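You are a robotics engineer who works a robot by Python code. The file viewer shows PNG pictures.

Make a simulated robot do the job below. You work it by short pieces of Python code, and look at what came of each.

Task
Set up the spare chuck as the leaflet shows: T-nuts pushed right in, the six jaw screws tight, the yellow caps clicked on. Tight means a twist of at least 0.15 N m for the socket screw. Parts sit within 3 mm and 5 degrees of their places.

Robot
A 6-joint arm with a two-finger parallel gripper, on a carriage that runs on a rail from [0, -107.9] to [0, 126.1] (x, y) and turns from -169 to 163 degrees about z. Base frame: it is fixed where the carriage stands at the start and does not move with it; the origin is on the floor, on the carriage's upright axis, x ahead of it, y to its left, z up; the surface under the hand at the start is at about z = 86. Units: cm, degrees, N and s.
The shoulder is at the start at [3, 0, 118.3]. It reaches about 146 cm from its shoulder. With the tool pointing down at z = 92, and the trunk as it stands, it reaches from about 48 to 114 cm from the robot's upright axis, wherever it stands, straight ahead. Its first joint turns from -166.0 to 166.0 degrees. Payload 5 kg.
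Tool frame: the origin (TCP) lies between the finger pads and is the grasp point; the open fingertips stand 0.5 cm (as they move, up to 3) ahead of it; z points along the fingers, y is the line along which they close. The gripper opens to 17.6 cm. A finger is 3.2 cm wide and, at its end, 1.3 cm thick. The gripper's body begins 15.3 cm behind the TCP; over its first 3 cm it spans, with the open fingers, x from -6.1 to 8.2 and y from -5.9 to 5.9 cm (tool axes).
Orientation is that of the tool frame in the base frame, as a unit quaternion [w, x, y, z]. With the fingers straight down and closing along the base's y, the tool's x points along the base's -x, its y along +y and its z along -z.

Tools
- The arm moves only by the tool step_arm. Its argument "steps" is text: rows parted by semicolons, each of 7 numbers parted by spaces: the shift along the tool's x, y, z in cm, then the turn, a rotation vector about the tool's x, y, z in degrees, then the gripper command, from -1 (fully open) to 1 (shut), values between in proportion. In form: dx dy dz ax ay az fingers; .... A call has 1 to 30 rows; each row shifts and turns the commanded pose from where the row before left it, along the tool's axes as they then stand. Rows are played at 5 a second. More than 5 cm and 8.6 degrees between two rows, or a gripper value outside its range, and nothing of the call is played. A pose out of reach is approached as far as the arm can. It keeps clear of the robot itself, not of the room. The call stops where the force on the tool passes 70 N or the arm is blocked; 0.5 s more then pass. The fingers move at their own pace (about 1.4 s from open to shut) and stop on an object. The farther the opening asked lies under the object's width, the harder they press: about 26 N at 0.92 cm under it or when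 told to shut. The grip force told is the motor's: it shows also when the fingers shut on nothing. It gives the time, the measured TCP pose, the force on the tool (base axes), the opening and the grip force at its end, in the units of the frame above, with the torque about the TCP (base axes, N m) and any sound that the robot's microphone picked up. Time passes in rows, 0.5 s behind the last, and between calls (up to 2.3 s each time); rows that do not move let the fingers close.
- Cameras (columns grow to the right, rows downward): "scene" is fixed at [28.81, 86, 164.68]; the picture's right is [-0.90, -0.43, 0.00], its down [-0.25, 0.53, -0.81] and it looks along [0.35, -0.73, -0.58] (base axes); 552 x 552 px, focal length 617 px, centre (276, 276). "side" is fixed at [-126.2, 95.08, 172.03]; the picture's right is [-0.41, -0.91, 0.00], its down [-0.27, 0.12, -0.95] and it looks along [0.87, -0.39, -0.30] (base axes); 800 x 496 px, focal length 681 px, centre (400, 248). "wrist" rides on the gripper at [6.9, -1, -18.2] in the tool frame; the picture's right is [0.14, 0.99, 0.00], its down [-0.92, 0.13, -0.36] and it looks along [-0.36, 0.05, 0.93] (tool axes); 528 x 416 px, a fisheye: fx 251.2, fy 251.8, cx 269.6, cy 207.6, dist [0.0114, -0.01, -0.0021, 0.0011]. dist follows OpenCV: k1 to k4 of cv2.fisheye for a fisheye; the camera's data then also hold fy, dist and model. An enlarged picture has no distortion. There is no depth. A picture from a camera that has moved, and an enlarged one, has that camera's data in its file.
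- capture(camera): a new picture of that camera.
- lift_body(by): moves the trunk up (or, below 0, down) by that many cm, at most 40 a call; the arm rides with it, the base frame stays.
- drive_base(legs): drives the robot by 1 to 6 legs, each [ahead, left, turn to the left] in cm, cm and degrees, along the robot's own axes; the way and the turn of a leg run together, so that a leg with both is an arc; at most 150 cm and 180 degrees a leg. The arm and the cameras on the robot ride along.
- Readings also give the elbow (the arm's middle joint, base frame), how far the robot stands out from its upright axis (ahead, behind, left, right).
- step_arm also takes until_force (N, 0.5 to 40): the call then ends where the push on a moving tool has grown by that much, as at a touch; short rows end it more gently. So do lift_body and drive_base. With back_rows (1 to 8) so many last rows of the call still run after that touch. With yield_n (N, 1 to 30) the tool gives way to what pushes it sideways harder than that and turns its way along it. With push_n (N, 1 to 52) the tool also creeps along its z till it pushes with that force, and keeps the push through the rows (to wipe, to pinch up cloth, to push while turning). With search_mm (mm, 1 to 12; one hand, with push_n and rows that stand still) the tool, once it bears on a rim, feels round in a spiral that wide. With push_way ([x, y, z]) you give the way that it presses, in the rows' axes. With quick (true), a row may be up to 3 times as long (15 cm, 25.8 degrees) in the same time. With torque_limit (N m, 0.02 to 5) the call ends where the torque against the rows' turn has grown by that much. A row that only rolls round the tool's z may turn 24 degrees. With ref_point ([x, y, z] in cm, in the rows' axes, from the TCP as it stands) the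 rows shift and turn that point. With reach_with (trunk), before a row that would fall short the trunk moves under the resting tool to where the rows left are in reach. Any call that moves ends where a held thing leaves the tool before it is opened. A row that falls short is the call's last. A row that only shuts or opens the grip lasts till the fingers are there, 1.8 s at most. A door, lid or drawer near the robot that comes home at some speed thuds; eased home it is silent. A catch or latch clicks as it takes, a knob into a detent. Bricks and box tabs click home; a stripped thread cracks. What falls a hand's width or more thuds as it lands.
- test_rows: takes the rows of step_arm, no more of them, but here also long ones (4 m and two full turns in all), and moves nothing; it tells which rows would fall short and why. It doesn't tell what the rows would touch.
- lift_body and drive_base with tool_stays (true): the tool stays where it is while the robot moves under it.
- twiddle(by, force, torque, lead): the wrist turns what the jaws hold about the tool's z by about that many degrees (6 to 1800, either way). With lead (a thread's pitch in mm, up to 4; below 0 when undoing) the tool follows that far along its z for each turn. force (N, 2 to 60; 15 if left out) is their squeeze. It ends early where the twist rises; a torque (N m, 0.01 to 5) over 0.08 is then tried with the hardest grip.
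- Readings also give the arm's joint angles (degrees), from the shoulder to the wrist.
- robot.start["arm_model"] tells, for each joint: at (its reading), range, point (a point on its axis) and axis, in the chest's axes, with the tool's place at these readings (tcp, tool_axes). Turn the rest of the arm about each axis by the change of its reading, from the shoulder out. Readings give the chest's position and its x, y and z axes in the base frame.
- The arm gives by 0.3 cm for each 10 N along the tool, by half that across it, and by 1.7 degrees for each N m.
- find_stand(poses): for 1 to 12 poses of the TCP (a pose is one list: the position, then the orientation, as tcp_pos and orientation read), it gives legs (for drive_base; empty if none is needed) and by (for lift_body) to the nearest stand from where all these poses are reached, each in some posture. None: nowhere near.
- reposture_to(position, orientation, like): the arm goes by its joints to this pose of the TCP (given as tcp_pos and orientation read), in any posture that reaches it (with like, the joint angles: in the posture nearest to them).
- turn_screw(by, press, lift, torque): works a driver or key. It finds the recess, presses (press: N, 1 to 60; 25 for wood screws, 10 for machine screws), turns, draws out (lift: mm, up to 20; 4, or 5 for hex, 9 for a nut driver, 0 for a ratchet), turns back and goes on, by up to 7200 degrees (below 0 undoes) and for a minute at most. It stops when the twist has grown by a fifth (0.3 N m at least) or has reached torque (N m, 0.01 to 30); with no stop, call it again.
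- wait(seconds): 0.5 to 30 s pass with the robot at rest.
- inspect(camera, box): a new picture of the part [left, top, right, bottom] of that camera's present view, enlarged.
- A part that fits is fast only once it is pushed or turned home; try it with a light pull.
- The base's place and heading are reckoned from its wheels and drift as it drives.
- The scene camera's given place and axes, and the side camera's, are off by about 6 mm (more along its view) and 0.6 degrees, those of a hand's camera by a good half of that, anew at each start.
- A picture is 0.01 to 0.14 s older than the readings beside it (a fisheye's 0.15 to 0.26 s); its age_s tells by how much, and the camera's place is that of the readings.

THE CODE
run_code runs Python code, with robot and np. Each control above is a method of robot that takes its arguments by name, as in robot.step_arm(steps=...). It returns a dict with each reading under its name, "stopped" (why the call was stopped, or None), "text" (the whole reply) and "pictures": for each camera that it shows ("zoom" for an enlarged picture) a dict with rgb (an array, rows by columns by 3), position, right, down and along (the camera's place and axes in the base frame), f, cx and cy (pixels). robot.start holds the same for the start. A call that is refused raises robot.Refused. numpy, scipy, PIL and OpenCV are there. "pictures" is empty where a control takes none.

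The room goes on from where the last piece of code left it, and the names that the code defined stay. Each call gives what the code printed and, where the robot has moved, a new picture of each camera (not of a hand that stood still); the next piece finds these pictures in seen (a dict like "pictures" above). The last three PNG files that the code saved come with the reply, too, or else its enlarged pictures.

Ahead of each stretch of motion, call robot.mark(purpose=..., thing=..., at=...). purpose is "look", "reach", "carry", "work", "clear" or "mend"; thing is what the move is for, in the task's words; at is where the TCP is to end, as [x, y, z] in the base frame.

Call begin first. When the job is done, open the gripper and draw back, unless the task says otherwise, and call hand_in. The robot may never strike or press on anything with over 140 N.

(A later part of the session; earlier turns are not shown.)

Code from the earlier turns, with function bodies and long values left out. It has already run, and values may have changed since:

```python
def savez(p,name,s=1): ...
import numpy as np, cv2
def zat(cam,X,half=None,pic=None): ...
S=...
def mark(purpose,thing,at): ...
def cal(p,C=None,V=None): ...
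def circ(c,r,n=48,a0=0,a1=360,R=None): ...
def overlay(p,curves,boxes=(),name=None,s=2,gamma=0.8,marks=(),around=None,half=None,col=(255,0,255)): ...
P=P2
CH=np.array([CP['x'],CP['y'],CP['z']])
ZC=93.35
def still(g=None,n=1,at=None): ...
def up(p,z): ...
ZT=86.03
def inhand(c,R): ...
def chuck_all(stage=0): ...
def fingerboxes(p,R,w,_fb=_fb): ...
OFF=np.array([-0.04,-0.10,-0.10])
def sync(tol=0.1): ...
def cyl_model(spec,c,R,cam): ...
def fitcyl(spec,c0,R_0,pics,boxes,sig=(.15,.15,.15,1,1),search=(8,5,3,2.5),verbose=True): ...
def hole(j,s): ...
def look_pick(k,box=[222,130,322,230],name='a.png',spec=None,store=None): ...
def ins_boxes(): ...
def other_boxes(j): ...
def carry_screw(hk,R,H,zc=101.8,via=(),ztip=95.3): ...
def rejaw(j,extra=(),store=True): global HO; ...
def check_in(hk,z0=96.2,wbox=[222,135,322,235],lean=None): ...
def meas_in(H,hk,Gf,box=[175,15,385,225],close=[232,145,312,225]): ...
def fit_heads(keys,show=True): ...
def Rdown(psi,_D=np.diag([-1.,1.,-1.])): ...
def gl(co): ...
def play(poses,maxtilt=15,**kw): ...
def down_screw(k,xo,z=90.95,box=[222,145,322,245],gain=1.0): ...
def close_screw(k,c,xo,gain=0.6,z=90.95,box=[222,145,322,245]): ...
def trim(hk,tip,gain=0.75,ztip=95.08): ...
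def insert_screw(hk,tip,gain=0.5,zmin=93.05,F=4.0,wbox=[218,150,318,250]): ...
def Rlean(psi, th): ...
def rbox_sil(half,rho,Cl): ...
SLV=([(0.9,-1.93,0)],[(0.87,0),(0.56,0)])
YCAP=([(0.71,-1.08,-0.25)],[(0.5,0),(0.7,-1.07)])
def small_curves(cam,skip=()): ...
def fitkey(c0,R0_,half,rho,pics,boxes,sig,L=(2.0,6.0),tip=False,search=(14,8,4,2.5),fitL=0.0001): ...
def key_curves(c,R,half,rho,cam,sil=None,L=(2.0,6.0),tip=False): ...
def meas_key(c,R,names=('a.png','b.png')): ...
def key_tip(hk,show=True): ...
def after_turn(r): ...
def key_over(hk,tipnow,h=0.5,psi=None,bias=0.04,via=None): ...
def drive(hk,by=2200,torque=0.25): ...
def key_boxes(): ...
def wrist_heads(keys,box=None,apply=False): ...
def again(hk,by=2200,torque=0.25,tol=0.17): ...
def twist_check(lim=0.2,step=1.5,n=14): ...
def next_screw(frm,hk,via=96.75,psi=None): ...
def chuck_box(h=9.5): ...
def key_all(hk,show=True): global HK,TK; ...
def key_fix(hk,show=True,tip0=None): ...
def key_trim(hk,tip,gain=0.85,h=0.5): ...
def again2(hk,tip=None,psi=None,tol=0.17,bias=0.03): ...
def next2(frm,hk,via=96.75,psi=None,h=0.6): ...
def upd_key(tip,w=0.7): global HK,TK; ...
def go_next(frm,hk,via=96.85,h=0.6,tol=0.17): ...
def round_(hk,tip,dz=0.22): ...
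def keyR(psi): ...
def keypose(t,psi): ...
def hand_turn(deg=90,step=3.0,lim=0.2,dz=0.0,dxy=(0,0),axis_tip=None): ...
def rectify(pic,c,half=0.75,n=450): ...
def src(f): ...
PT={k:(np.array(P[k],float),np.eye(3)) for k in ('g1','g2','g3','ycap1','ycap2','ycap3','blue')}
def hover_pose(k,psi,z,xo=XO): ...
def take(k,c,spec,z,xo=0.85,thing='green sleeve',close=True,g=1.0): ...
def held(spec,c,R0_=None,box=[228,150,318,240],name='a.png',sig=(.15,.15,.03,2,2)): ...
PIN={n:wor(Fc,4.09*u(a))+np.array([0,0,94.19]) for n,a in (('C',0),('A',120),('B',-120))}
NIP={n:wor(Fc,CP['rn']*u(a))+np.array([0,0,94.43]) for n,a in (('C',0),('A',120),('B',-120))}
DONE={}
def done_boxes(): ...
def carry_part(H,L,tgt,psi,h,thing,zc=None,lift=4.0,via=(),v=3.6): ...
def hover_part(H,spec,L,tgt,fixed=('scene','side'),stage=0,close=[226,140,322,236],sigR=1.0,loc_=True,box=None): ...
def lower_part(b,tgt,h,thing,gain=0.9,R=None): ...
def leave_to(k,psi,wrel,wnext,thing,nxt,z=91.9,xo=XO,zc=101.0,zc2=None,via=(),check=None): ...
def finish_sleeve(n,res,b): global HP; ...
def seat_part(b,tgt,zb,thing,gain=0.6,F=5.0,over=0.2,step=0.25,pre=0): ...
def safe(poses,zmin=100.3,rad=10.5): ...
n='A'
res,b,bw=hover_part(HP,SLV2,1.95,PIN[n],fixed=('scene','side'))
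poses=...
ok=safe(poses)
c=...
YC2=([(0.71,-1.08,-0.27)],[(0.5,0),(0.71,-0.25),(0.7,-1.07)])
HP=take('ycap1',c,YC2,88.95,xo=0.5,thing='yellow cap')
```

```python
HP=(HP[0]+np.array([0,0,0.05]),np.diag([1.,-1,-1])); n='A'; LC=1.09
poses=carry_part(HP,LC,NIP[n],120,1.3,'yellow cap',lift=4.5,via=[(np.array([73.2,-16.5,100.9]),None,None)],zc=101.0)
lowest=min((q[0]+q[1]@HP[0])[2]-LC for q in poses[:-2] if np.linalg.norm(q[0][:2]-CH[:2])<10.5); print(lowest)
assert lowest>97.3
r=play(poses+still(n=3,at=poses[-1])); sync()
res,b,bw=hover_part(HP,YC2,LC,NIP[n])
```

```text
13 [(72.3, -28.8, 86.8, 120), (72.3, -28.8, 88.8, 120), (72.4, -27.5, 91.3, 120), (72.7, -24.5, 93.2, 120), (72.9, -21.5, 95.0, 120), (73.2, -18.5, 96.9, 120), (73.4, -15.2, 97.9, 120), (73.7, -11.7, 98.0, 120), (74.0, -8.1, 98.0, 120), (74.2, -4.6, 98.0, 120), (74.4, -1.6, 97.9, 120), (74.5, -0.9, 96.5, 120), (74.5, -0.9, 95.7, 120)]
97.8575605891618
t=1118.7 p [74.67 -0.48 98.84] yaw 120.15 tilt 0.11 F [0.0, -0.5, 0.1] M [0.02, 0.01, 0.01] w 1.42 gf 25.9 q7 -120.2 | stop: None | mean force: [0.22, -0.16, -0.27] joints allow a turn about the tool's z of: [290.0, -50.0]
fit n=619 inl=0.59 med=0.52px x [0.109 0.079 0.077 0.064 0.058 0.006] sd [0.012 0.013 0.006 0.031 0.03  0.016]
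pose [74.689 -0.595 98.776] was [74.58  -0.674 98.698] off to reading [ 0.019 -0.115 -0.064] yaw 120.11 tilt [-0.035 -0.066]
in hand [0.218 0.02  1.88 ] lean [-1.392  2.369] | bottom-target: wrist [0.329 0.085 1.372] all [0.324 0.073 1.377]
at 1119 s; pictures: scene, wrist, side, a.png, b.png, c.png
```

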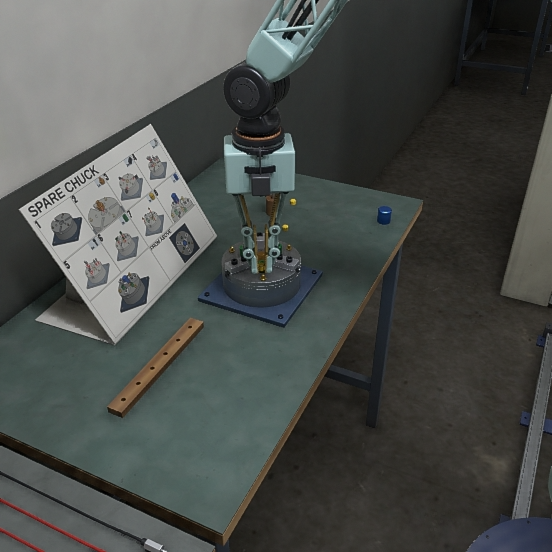

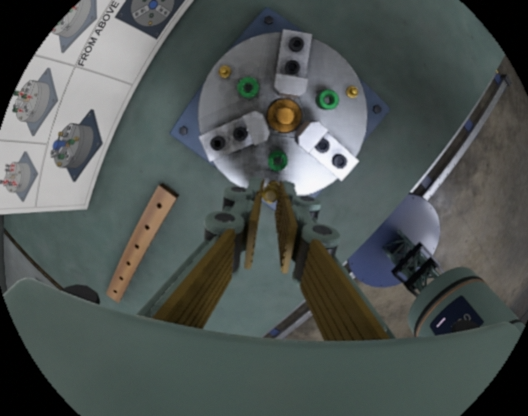

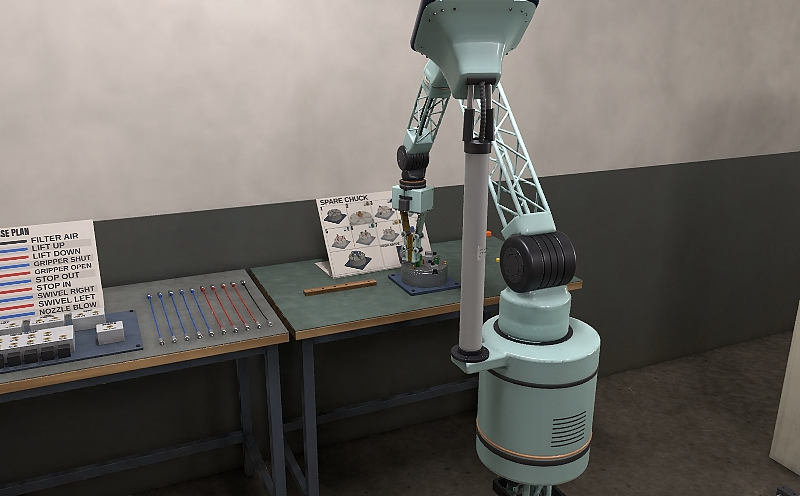

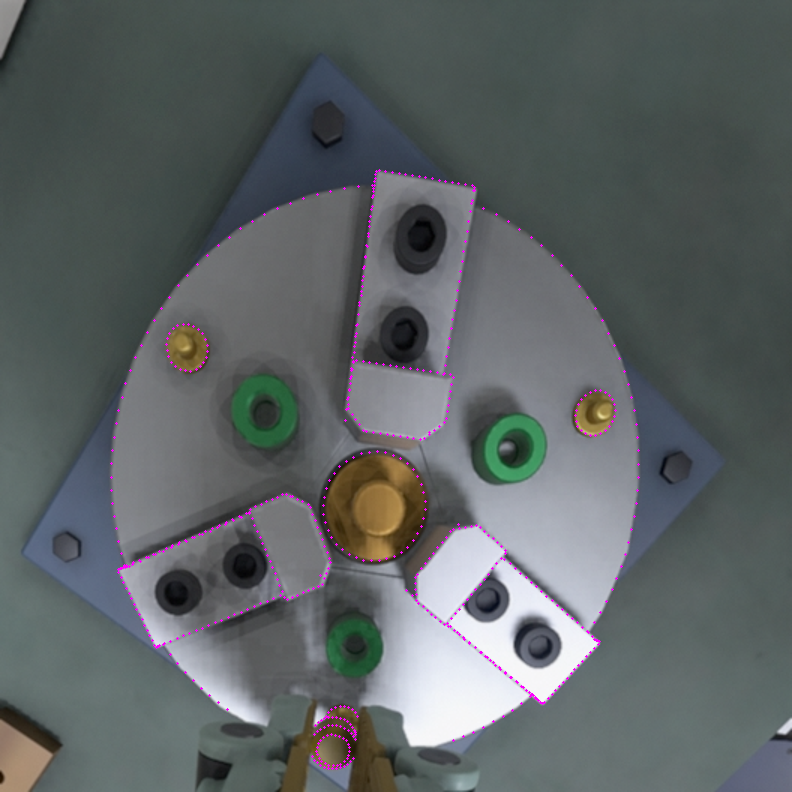

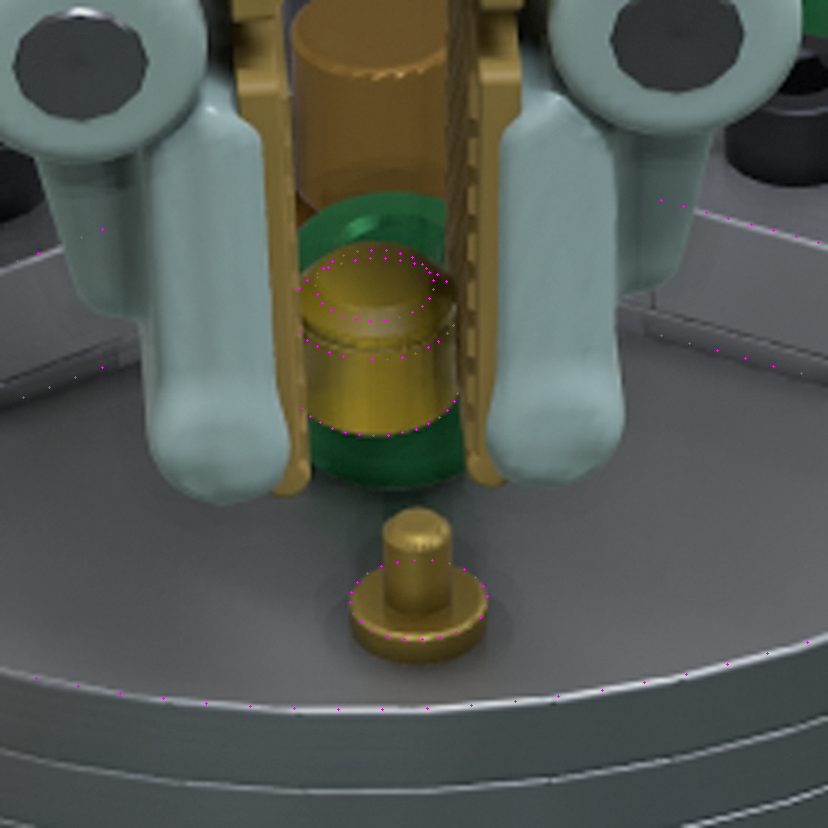

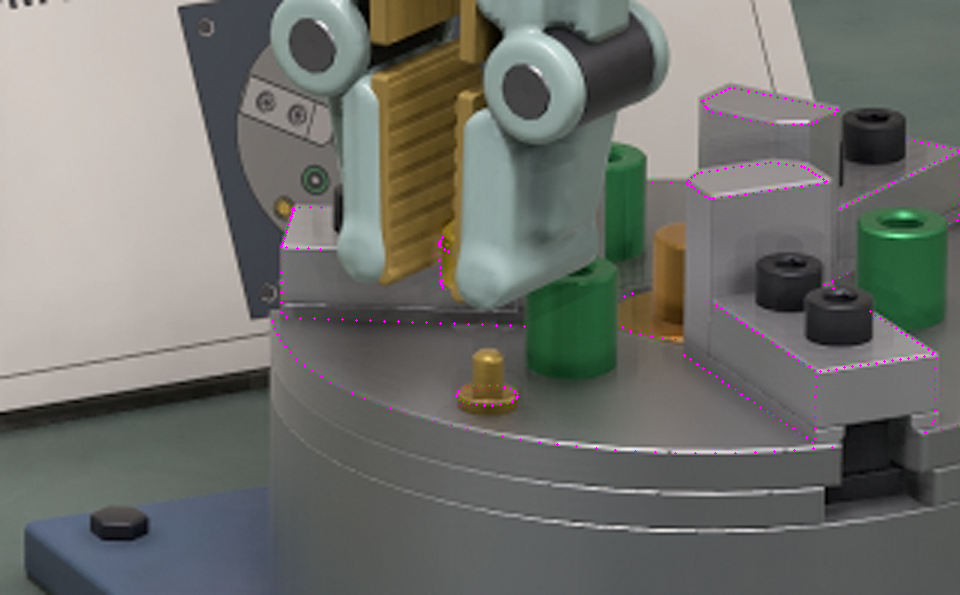

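```python
pic=cal(zat('scene',np.array(P['ycap2'])-[0,0,0.5],half=8))
best=[]
for Hh,rt,hs in [(1.09,0.5,0.25),(1.15,0.5,0.25),(1.2,0.5,0.25),(1.2,0.48,0.3)]:
    pass
rb=fitcyl(([(0.71,0.05,0.7)],[(0.705,0.0)]),up(P['ycap2'][:2],ZT),np.eye(3),[pic],[(up(P['ycap2'][:2],ZT+0.55),np.eye(3),[.45,.45,.5])],sig=(.2,.2,.001,.01,.01),search=(10,6,4,3))
cb=rb[0]
cur=[circ(cb+[0,0,z],r_,48) for z,r_ in ((0,0.705),(0.83,0.71),(0.92,0.71),(1.09,0.5),(1.2,0.5))]
overlay(pic,cur,[],name='b.png',s=2)
savez(pic,'c.png',2)
```

```text
fit n=28 inl=0.96 med=0.30px x [-0.015  0.036 -0.    -0.    -0.   ] sd [0.003 0.006 0.001 0.01  0.01 ]
cyl at [ 83.658 -30.721  86.03 ] axis lean [-0.  0.]
at 1119 s; pictures: b.png, c.png
```

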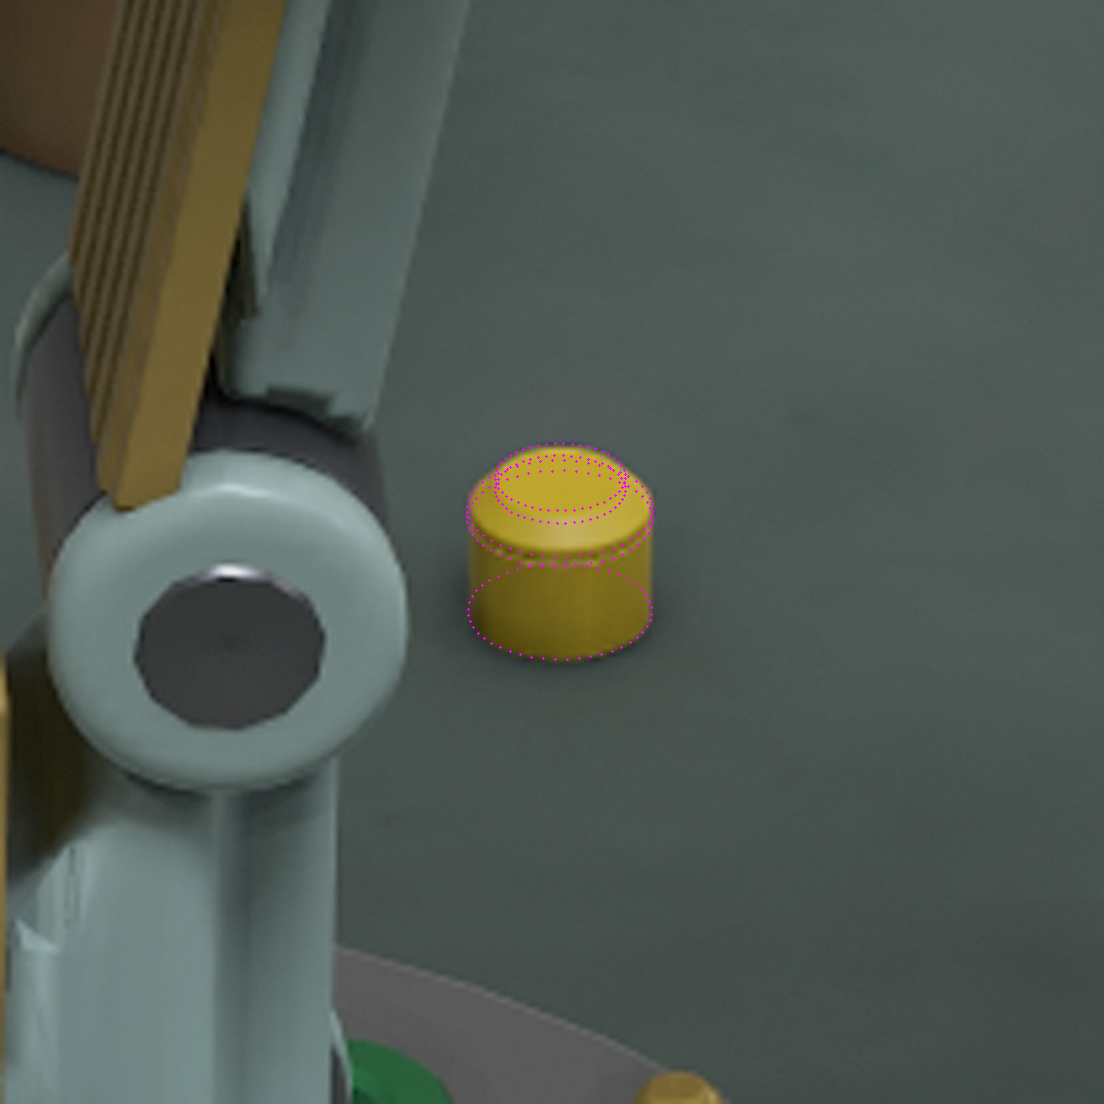

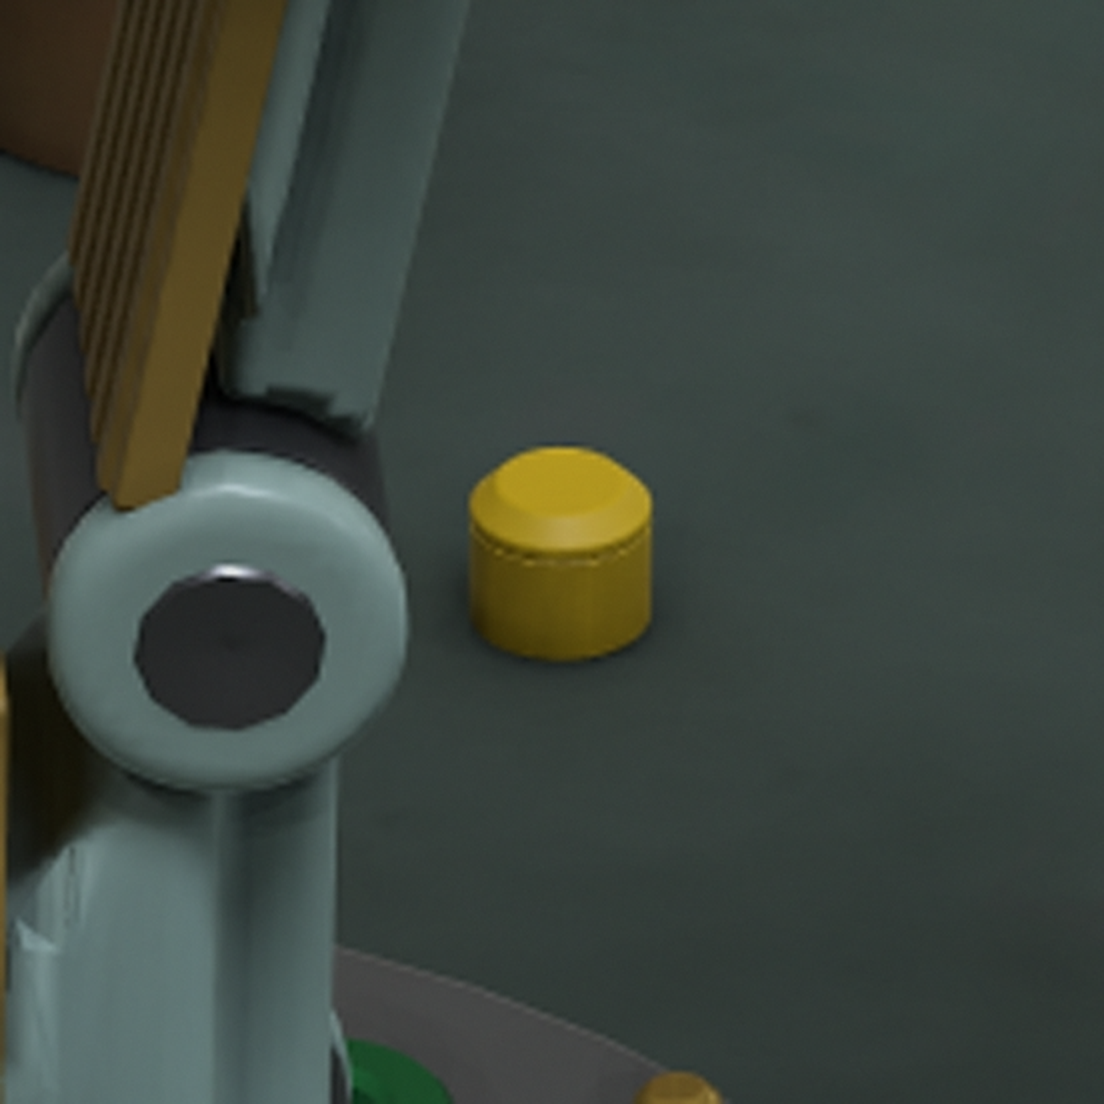

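```python
YC2=([(0.70,-1.17,-0.24)],[(0.49,0),(0.70,-0.22),(0.70,-1.18)]); LC=1.18
for k in ('ycap2','ycap3'): PT[k]=(up(P[k][:2],ZT+LC),np.eye(3))
HP=(np.array([0.27,0.02,1.79]),np.diag([1.,-1,-1]))
res,b,bw=hover_part(HP,YC2,LC,NIP[n])
HP=(inhand(res[0],res[1])[0],HP[1])
lower_part(b,NIP[n],0.35,'yellow cap',gain=0.8)
res,b,bw=hover_part(HP,YC2,LC,NIP[n])
```

```text
fit n=622 inl=0.60 med=0.56px x [ 0.003  0.004 -0.001  0.053  0.064 -0.007] sd [0.012 0.013 0.006 0.031 0.03  0.016]
pose [74.692 -0.591 98.775] was [74.689 -0.595 98.776] off to reading [ 0.022 -0.111 -0.065] yaw 120.11 tilt [-0.035 -0.066]
in hand [0.263 0.016 1.792] lean [0.064 1.252] | bottom-target: wrist [0.319 0.08  1.355] all [0.325 0.059 1.374]
t=1119.7 p [74.24 -0.46 97.77] yaw 120.15 tilt 0.11 F [-0.5, 0.3, 1.3] M [-0.03, -0.01, -0.03] w 1.42 gf 25.7 q7 -120.2 | stop: None | mean force: [0.13, 0.36, -0.39] joints allow a turn about the tool's z of: [290.0, -50.0]
fit n=592 inl=0.60 med=0.52px x [-0.108 -0.011 -0.138  0.048  0.107 -0.016] sd [0.012 0.012 0.006 0.03  0.031 0.017]
pose [74.324 -0.648 97.614] was [74.432 -0.638 97.752] off to reading [ 0.084 -0.188 -0.156] yaw 120.09 tilt [-0.046 -0.085]
in hand [0.276 0.029 1.731] lean [-2.162  1.337] | bottom-target: wrist [-0.053  0.019  0.198] all [-0.002 -0.019  0.274]
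at 1120 s; pictures: scene, wrist, side, a.png, b.png, c.png
```

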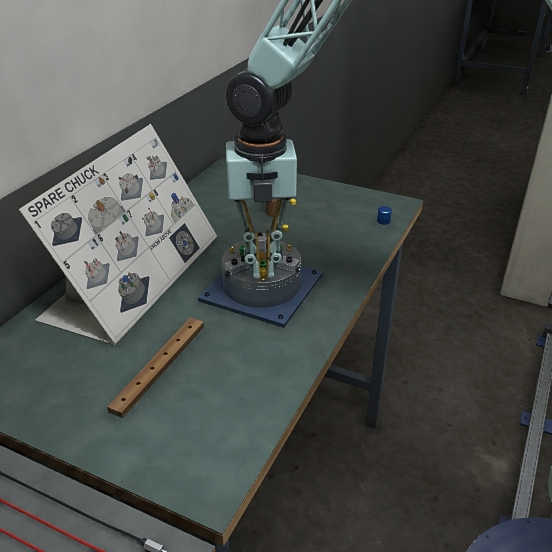

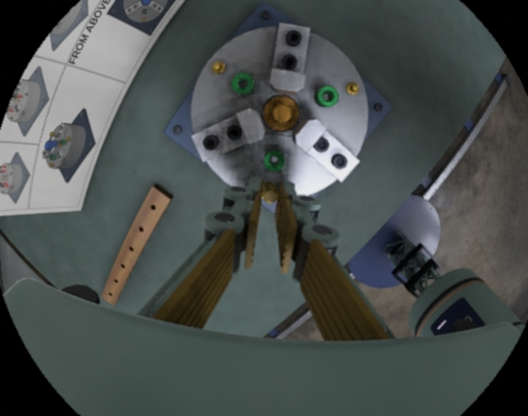

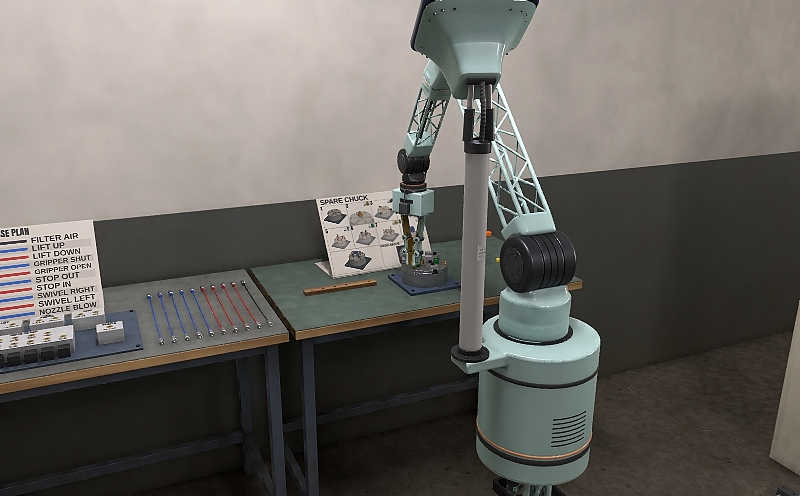

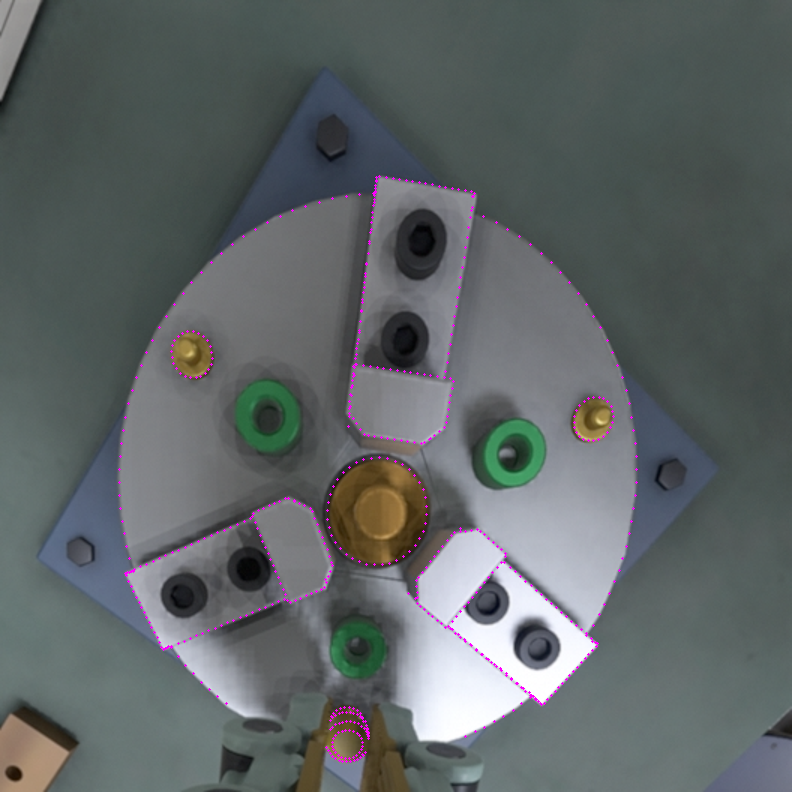

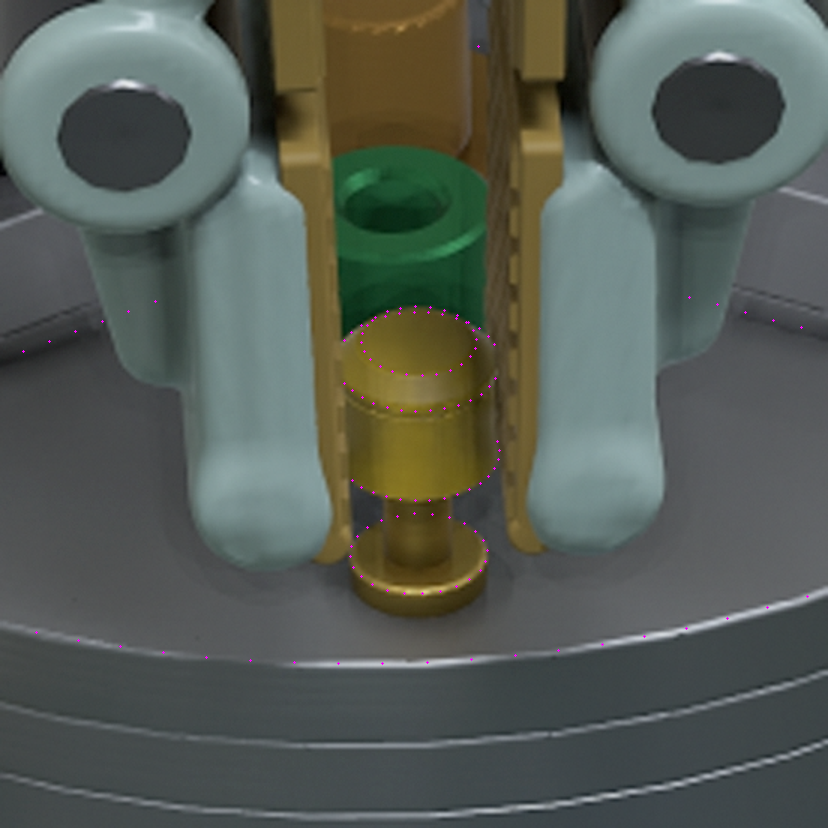

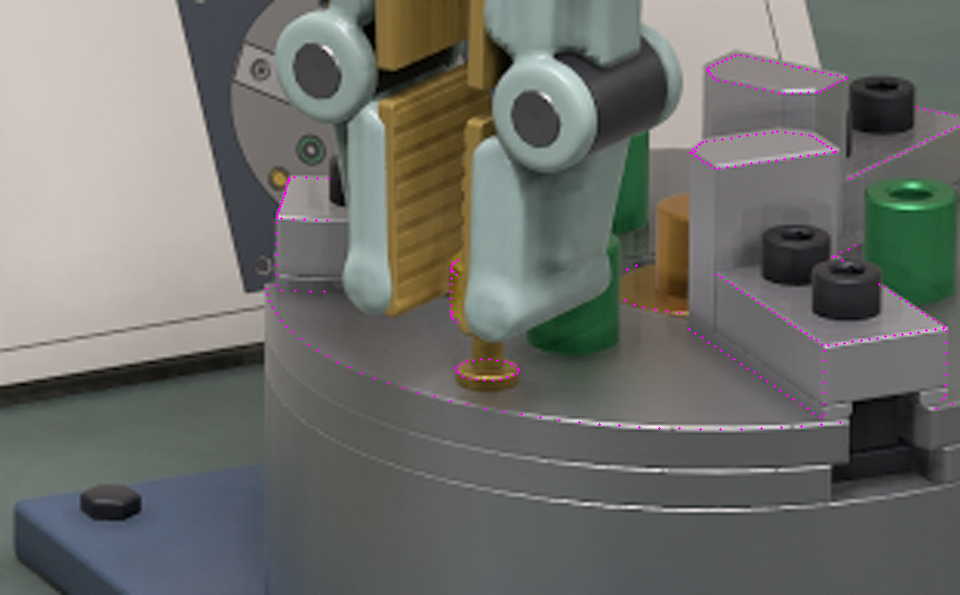

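```python
bA=(b+bw)/2; zr0=S.p[2]
r=seat_part(bA,NIP[n],93.63,'yellow cap',gain=0.5,F=5,step=0.2,over=0.2)
print([l for l in r['text'].split('\n') if 'sound' in l.lower() or 'click' in l.lower() or 'heard' in l.lower()], [k for k in r if k not in('text','pictures')])
```

```text
t=1121.5 p [74.32 -0.33 96.85] yaw 120.15 tilt 0.11 F [0.2, -3.0, 0.7] M [-0.07, -0.02, 0.01] w 1.42 gf 25.5 q7 -120.1 | stop: stopped in row 7: the force on the tool changed by as much as was asked; the commanded pose now lies on the row's line, as far along as the tool got | joints allow a turn about the tool's z of: [290.0, -50.0] stopped in row 7: the force on the tool changed by as much as was asked; the commanded pose now lies on the row's line, as far along as the tool got
  now at [74.338 -0.649 96.694]
down 0.9200000000000017 bottom z 93.74622167386958
[] ['stopped', 'clock', 'tcp_pos', 'orientation', 'wrist_force', 'moment', 'width', 'grasp_force', 'joint angles', 'elbow', "joints allow a turn about the tool's z of", 'trunk travel left (down, up)', 'robot x, y, heading', 'stands out', 'chest position', 'chest axes', 'stopped in row 7']
at 1122 s; pictures: scene, wrist, side, b.png, c.png, a.png
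```

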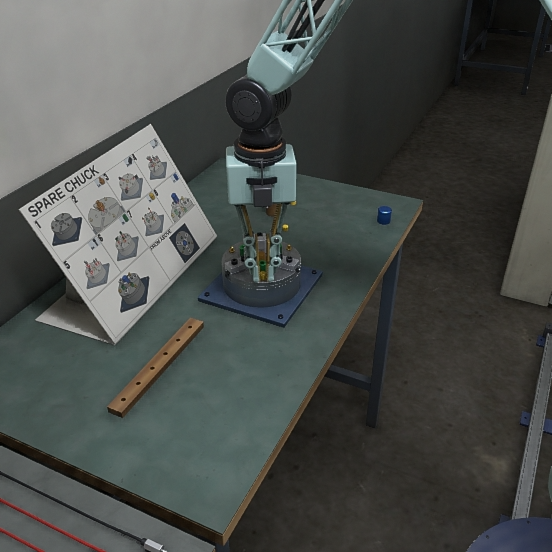

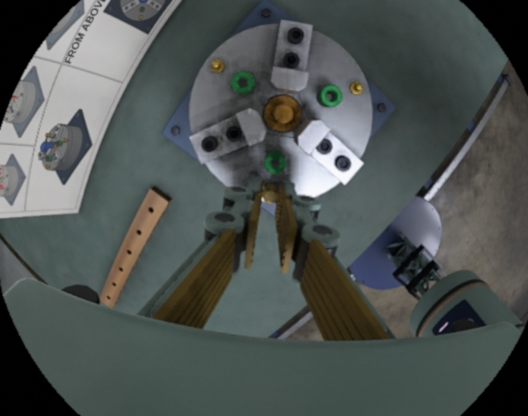

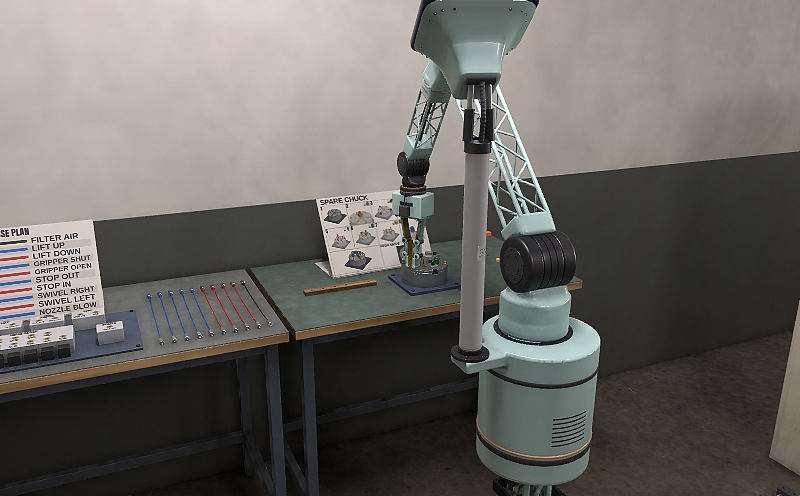

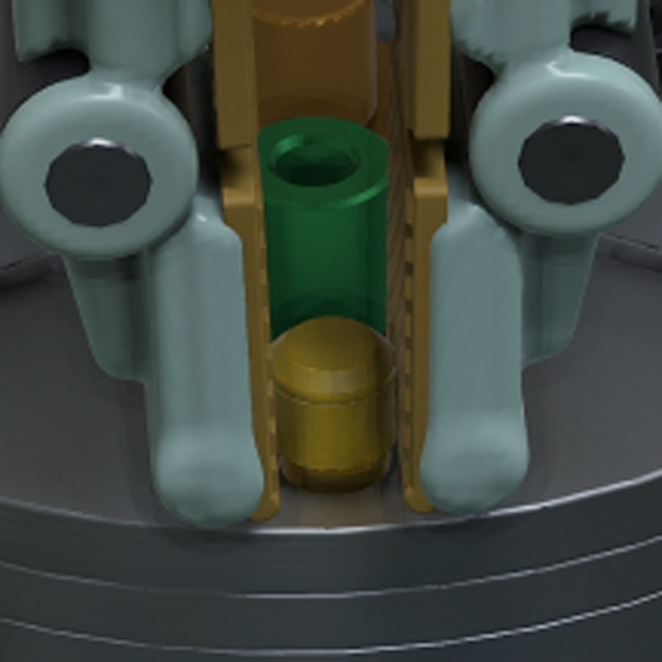

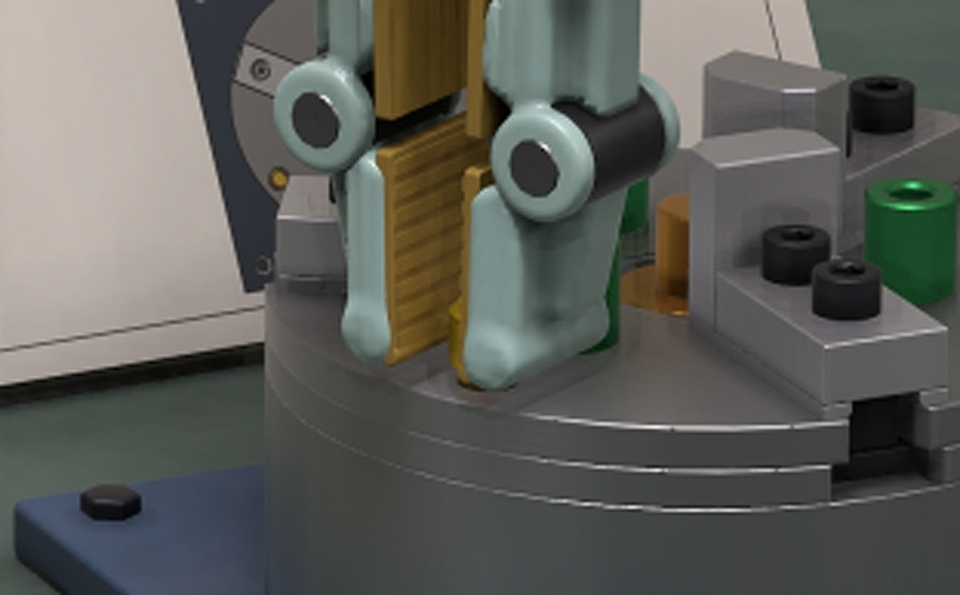

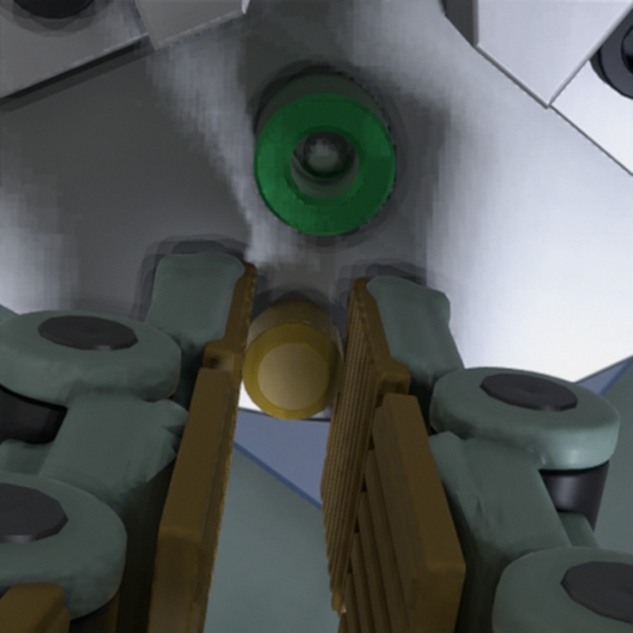

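```python
def sounds(r): return [l for l in r['text'].split('\n') if any(w in l.lower() for w in ('sound','click','heard','thud','crack','microphone'))]
def press(F=18,tot=0.9,n=7,thing='yellow cap'):
    f=np.array(S.last['wrist_force']); d=np.array([f[0],f[1],0])*0.018*(np.hypot(f[0],f[1])>1.5)
    p0=S.cp.copy(); z0=S.p[2]
    poses=[(p0+d-np.array([0,0,z]),S.cR,S.g) for z in np.linspace(0,tot,n+1)[1:]]
    mark('work',thing,p0-np.array([0,0,0.15]))
    r=play(poses+poses[-1:],until_force=F)
    print('moved',z0-S.p[2],'sounds',sounds(r)); return r
r=press()
print(r['text'])
savez(zat('scene',up(NIP[n][:2],94.5),half=12),'b.png',1.5)
```

```text
t=1123.6 p [74.33 -0.6  96.71] yaw 120.15 tilt 0.16 F [0.3, -1.1, -0.1] M [0.06, -0.05, 0.0] w 1.42 gf 25.6 q7 -120.1 | stop: stopped in row 8: the force on the tool changed by as much as was asked; the commanded pose now lies on the row's line, as far along as the tool got | joints allow a turn about the tool's z of: [290.0, -50.0] heard: snap stopped in row 8: the force on the tool changed by as much as was asked; the commanded pose now lies on the row's line, as far along as the tool got
  now at [74.341 -0.534 96.565]
moved 0.14000000000000057 sounds ['heard: snap']
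clock: 1123.6
tcp_pos: [74.33, -0.6, 96.71]
orientation: [0.001, 0.867, -0.499, 0.001]
wrist_force: [0.3, -1.1, -0.1]
moment: [0.06, -0.05, 0.0]
width: 1.42
grasp_force: 25.6
joint angles: [0.3, 36.9, 0.0, 111.2, -0.4, 31.9, -120.1]
elbow: [45.72, -0.37, 167.57]
joints allow a turn about the tool's z of: [290.0, -50.0]
trunk travel left (down, up): [-15.0, 20.0]
robot x, y, heading: [-0.17, 0.31, -0.0]
stands out: [81.4, 24.7, 149.1, 130.9]
chest position: [0.03, 0.1, 118.19]
chest axes: [[1.0, 0.0, 0.0], [0.0, 1.0, 0.0001], [0.0, -0.0001, 1.0]]
heard: snap
stopped in row 8: the force on the tool changed by as much as was asked; the commanded pose now lies on the row's line, as far along as the tool got
at 1124 s; pictures: scene, wrist, side, b.png
```

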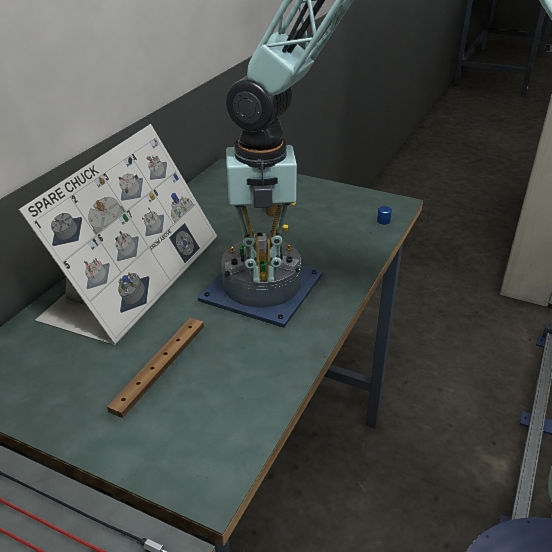

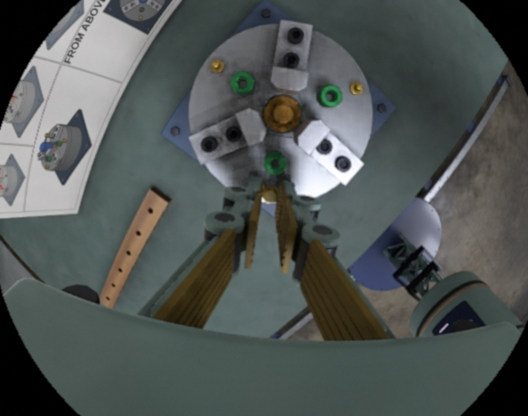

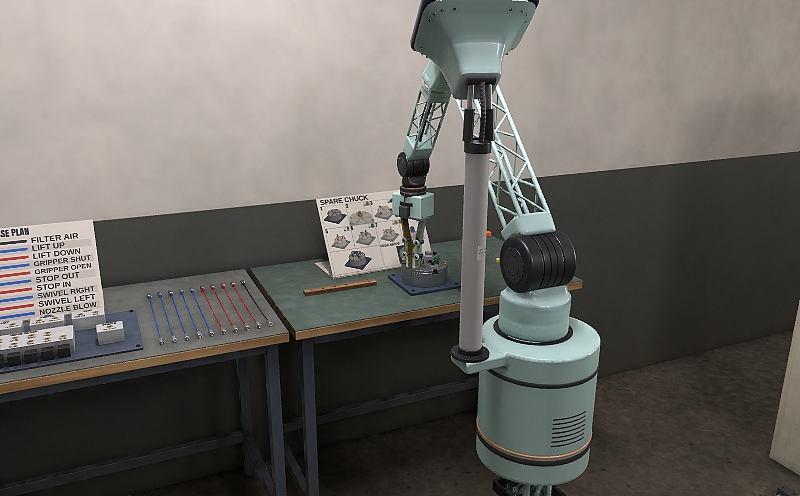

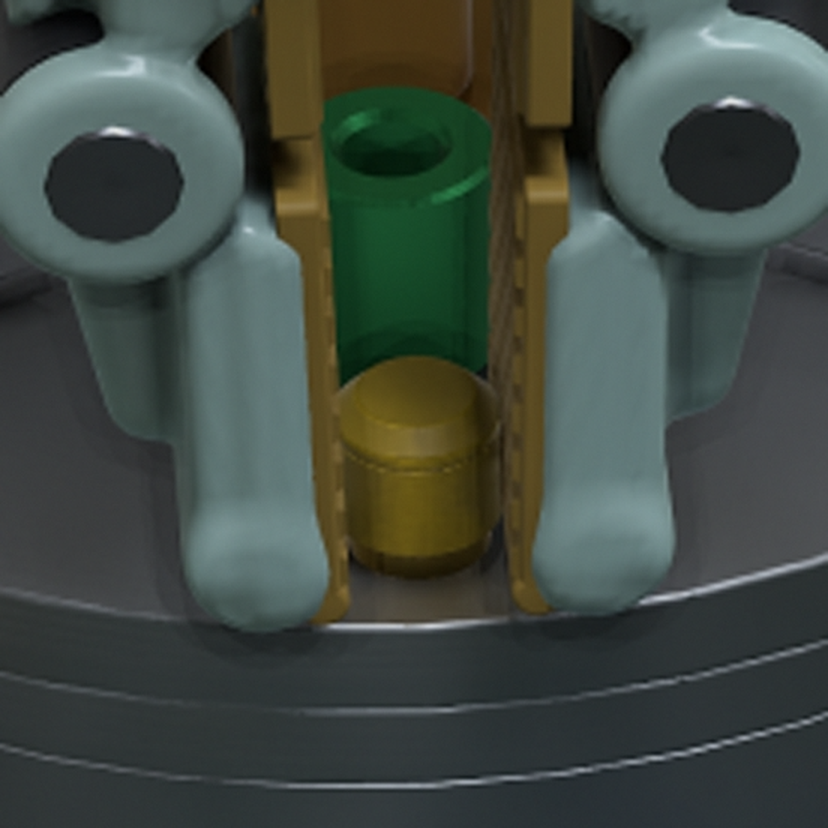

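```python
def pull(F=2.0,tot=0.42,n=7,thing='yellow cap'):
    p0=S.cp.copy(); z0=S.p[2]
    poses=[(p0+np.array([0,0,z]),S.cR,S.g) for z in np.linspace(0,tot,n+1)[1:]]
    mark('work',thing,p0)
    r=play(poses+poses[-1:],until_force=F)
    print('rose',S.p[2]-z0,'sounds',sounds(r)); return r
r=pull()
def cap_check(n):
    c0=up(NIP[n][:2],93.63+LC); cur,bx=chuck_all()
    pics=[cal(zat('scene',c0-[0,0,0.4],half=12)),cal(zat('side',c0-[0,0,0.4],half=18))]
    others=[b for k,(sp,c_) in DONE.items() if np.linalg.norm(c_[:2]-c0[:2])>0.5 for b in cyl_model(sp,c_,np.eye(3),np.array([0,0,200.]))[1]]
    rs=fitcyl(YC2,c0,np.eye(3),pics,bx+ins_boxes()+others+fingerboxes(S.p+OFF,S.R,S.last['width']),sig=(.03,.03,.2,1,1),search=(14,8,4,2.5),verbose=False)
    overlay(*rs[2][0],name='b.png',s=1.5); overlay(*rs[2][1],name='c.png',s=1.0)
    print('cap',n,'top-nominal',rs[0]-c0,'lean',np.degrees(rs[1][:2,2])); return rs
rs=cap_check(n)
```

```text
t=1124.6 p [74.33 -0.58 96.71] yaw 120.00 tilt 0.32 F [-1.0, 0.7, -0.3] M [0.01, -0.03, 0.0] w 1.42 gf 25.8 q7 -119.9 | stop: stopped in row 3: the force on the tool changed by as much as was asked; the commanded pose now lies on the row's line, as far along as the tool got | joints allow a turn about the tool's z of: [290.0, -50.0] stopped in row 3: the force on the tool changed by as much as was asked; the commanded pose now lies on the row's line, as far along as the tool got
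  now at [74.341 -0.534 96.61 ]
rose 0.0 sounds []
cap A top-nominal [ 0.024 -0.036  0.041] lean [ 1.423 -0.66 ]
at 1125 s; pictures: scene, wrist, side, b.png, c.png
```

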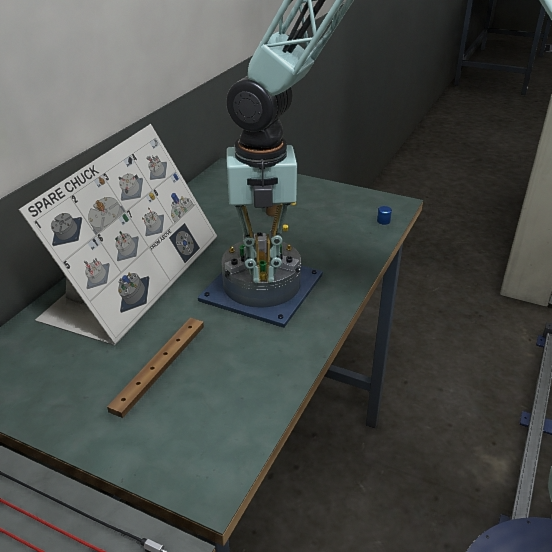

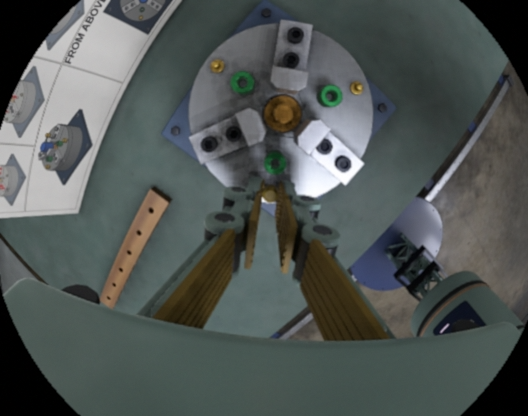

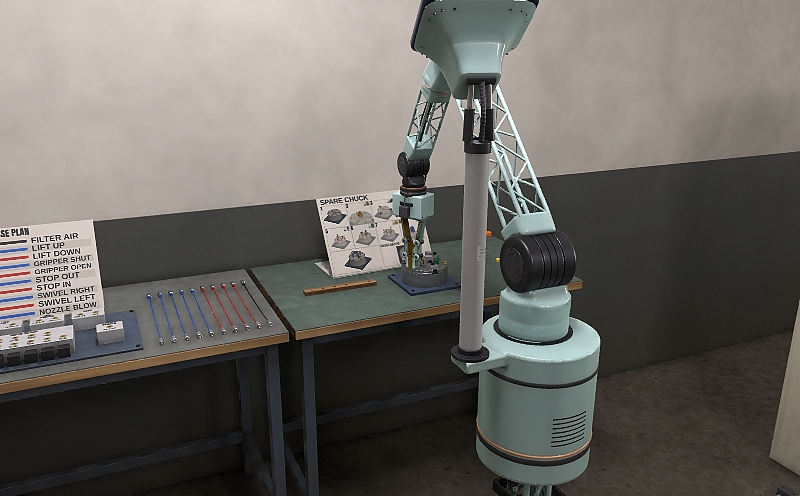

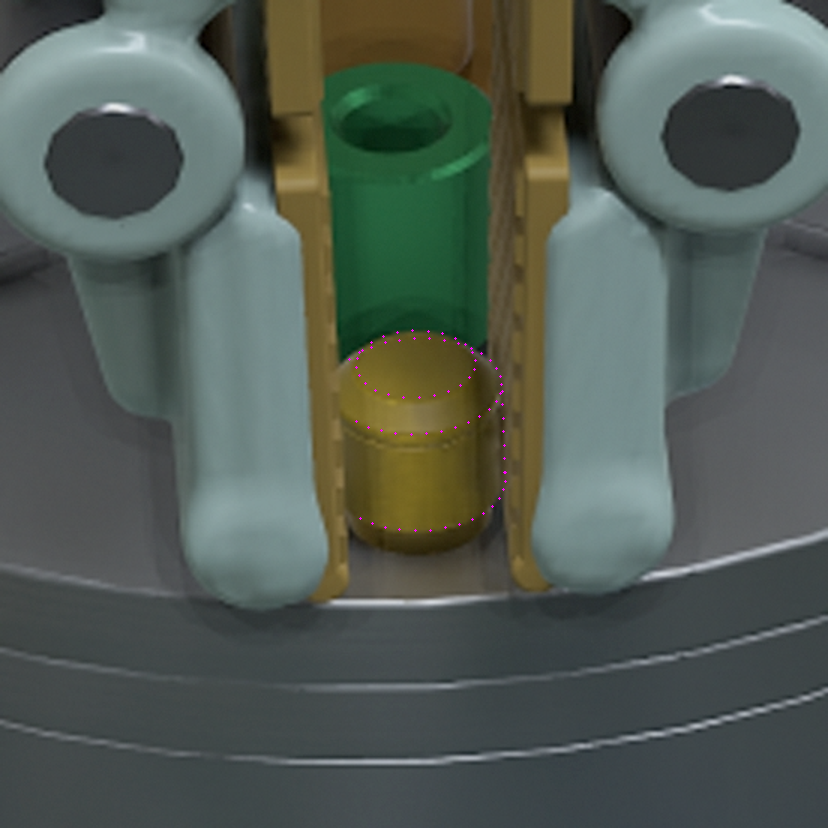

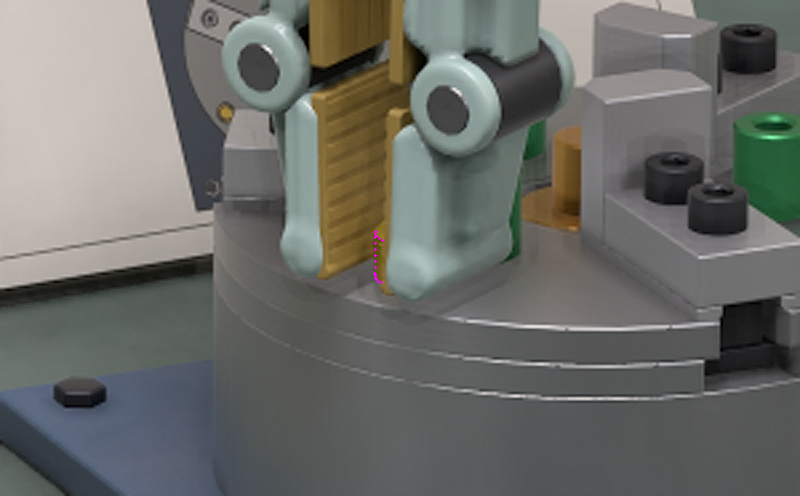

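```python
DONE['yA']=(YC2,up(NIP['A'][:2],93.63+LC))
poses=leave_to('ycap2',10,2.4,2.4,'yellow cap','yellow cap',z=91.0,xo=0.4,zc=101.6,zc2=97.0,via=[(np.array([79.7,-16.5,101.0]),Rdown(62),None)])
ok=safe(poses); print(ok)
if ok:
    r=play(poses+still(n=3,at=poses[-1])); sync()
    c=look_pick('ycap2',spec=YC2,store=PT)
    rs=cap_check('A')
```

```text
t=1125.2 p [74.41 -0.45 96.71] yaw 120.00 tilt 0.26 F [-0.3, -0.3, 0.0] M [-0.02, -0.03, -0.01] w 2.4 gf 0.1 q7 -120.0 | stop: None | mean force: [-0.58, -0.48, -0.01] joints allow a turn about the tool's z of: [290.0, -50.0]
21 [(74.3, -0.5, 97.4, 120), (74.3, -0.5, 99.4, 120), (74.5, -1.1, 101.5, 118), (75.2, -3.0, 101.5, 111), (75.8, -5.0, 101.4, 104), (76.5, -7.0, 101.4, 97), (77.2, -9.0, 101.3, 89), (77.8, -11.0, 101.2, 82), (78.5, -13.0, 101.1, 75), (79.2, -15.0, 101.1, 68), (79.8, -16.9, 100.9, 60), (80.4, -18.9, 100.3, 53), (81.1, -20.9, 99.8, 46), (81.7, -22.9, 99.2, 39), (82.3, -24.8, 98.7, 31), (82.9, -26.8, 98.1, 24), (83.5, -28.8, 97.5, 17), (84.0, -30.5, 96.7, 10), (84.1, -30.7, 93.8, 10), (84.1, -30.7, 91.8, 10), (84.1, -30.7, 91.0, 10)]
True
t=1130.1 p [ 84.19 -30.65  91.27] yaw 9.87 tilt 0.16 F [-0.2, -0.5, -0.3] M [0.02, -0.02, 0.01] w 2.4 gf 0.0 q7 -30.5 | stop: None | mean force: [-0.29, 0.16, -0.26] joints allow a turn about the tool's z of: [200.0, -140.0]
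fit n=86 inl=0.94 med=0.24px x [-0.123 -0.007 -0.005  0.     0.   ] sd [0.003 0.002 0.01  0.01  0.01 ]
cyl at [ 83.55  -30.764  87.205] axis lean [ 0. -0.]
in hand [0.522 0.014 3.915]
cap A top-nominal [-0.019  0.041  0.101] lean [0.269 0.001]
at 1130 s; pictures: scene, wrist, side, a.png, b.png, c.png
```

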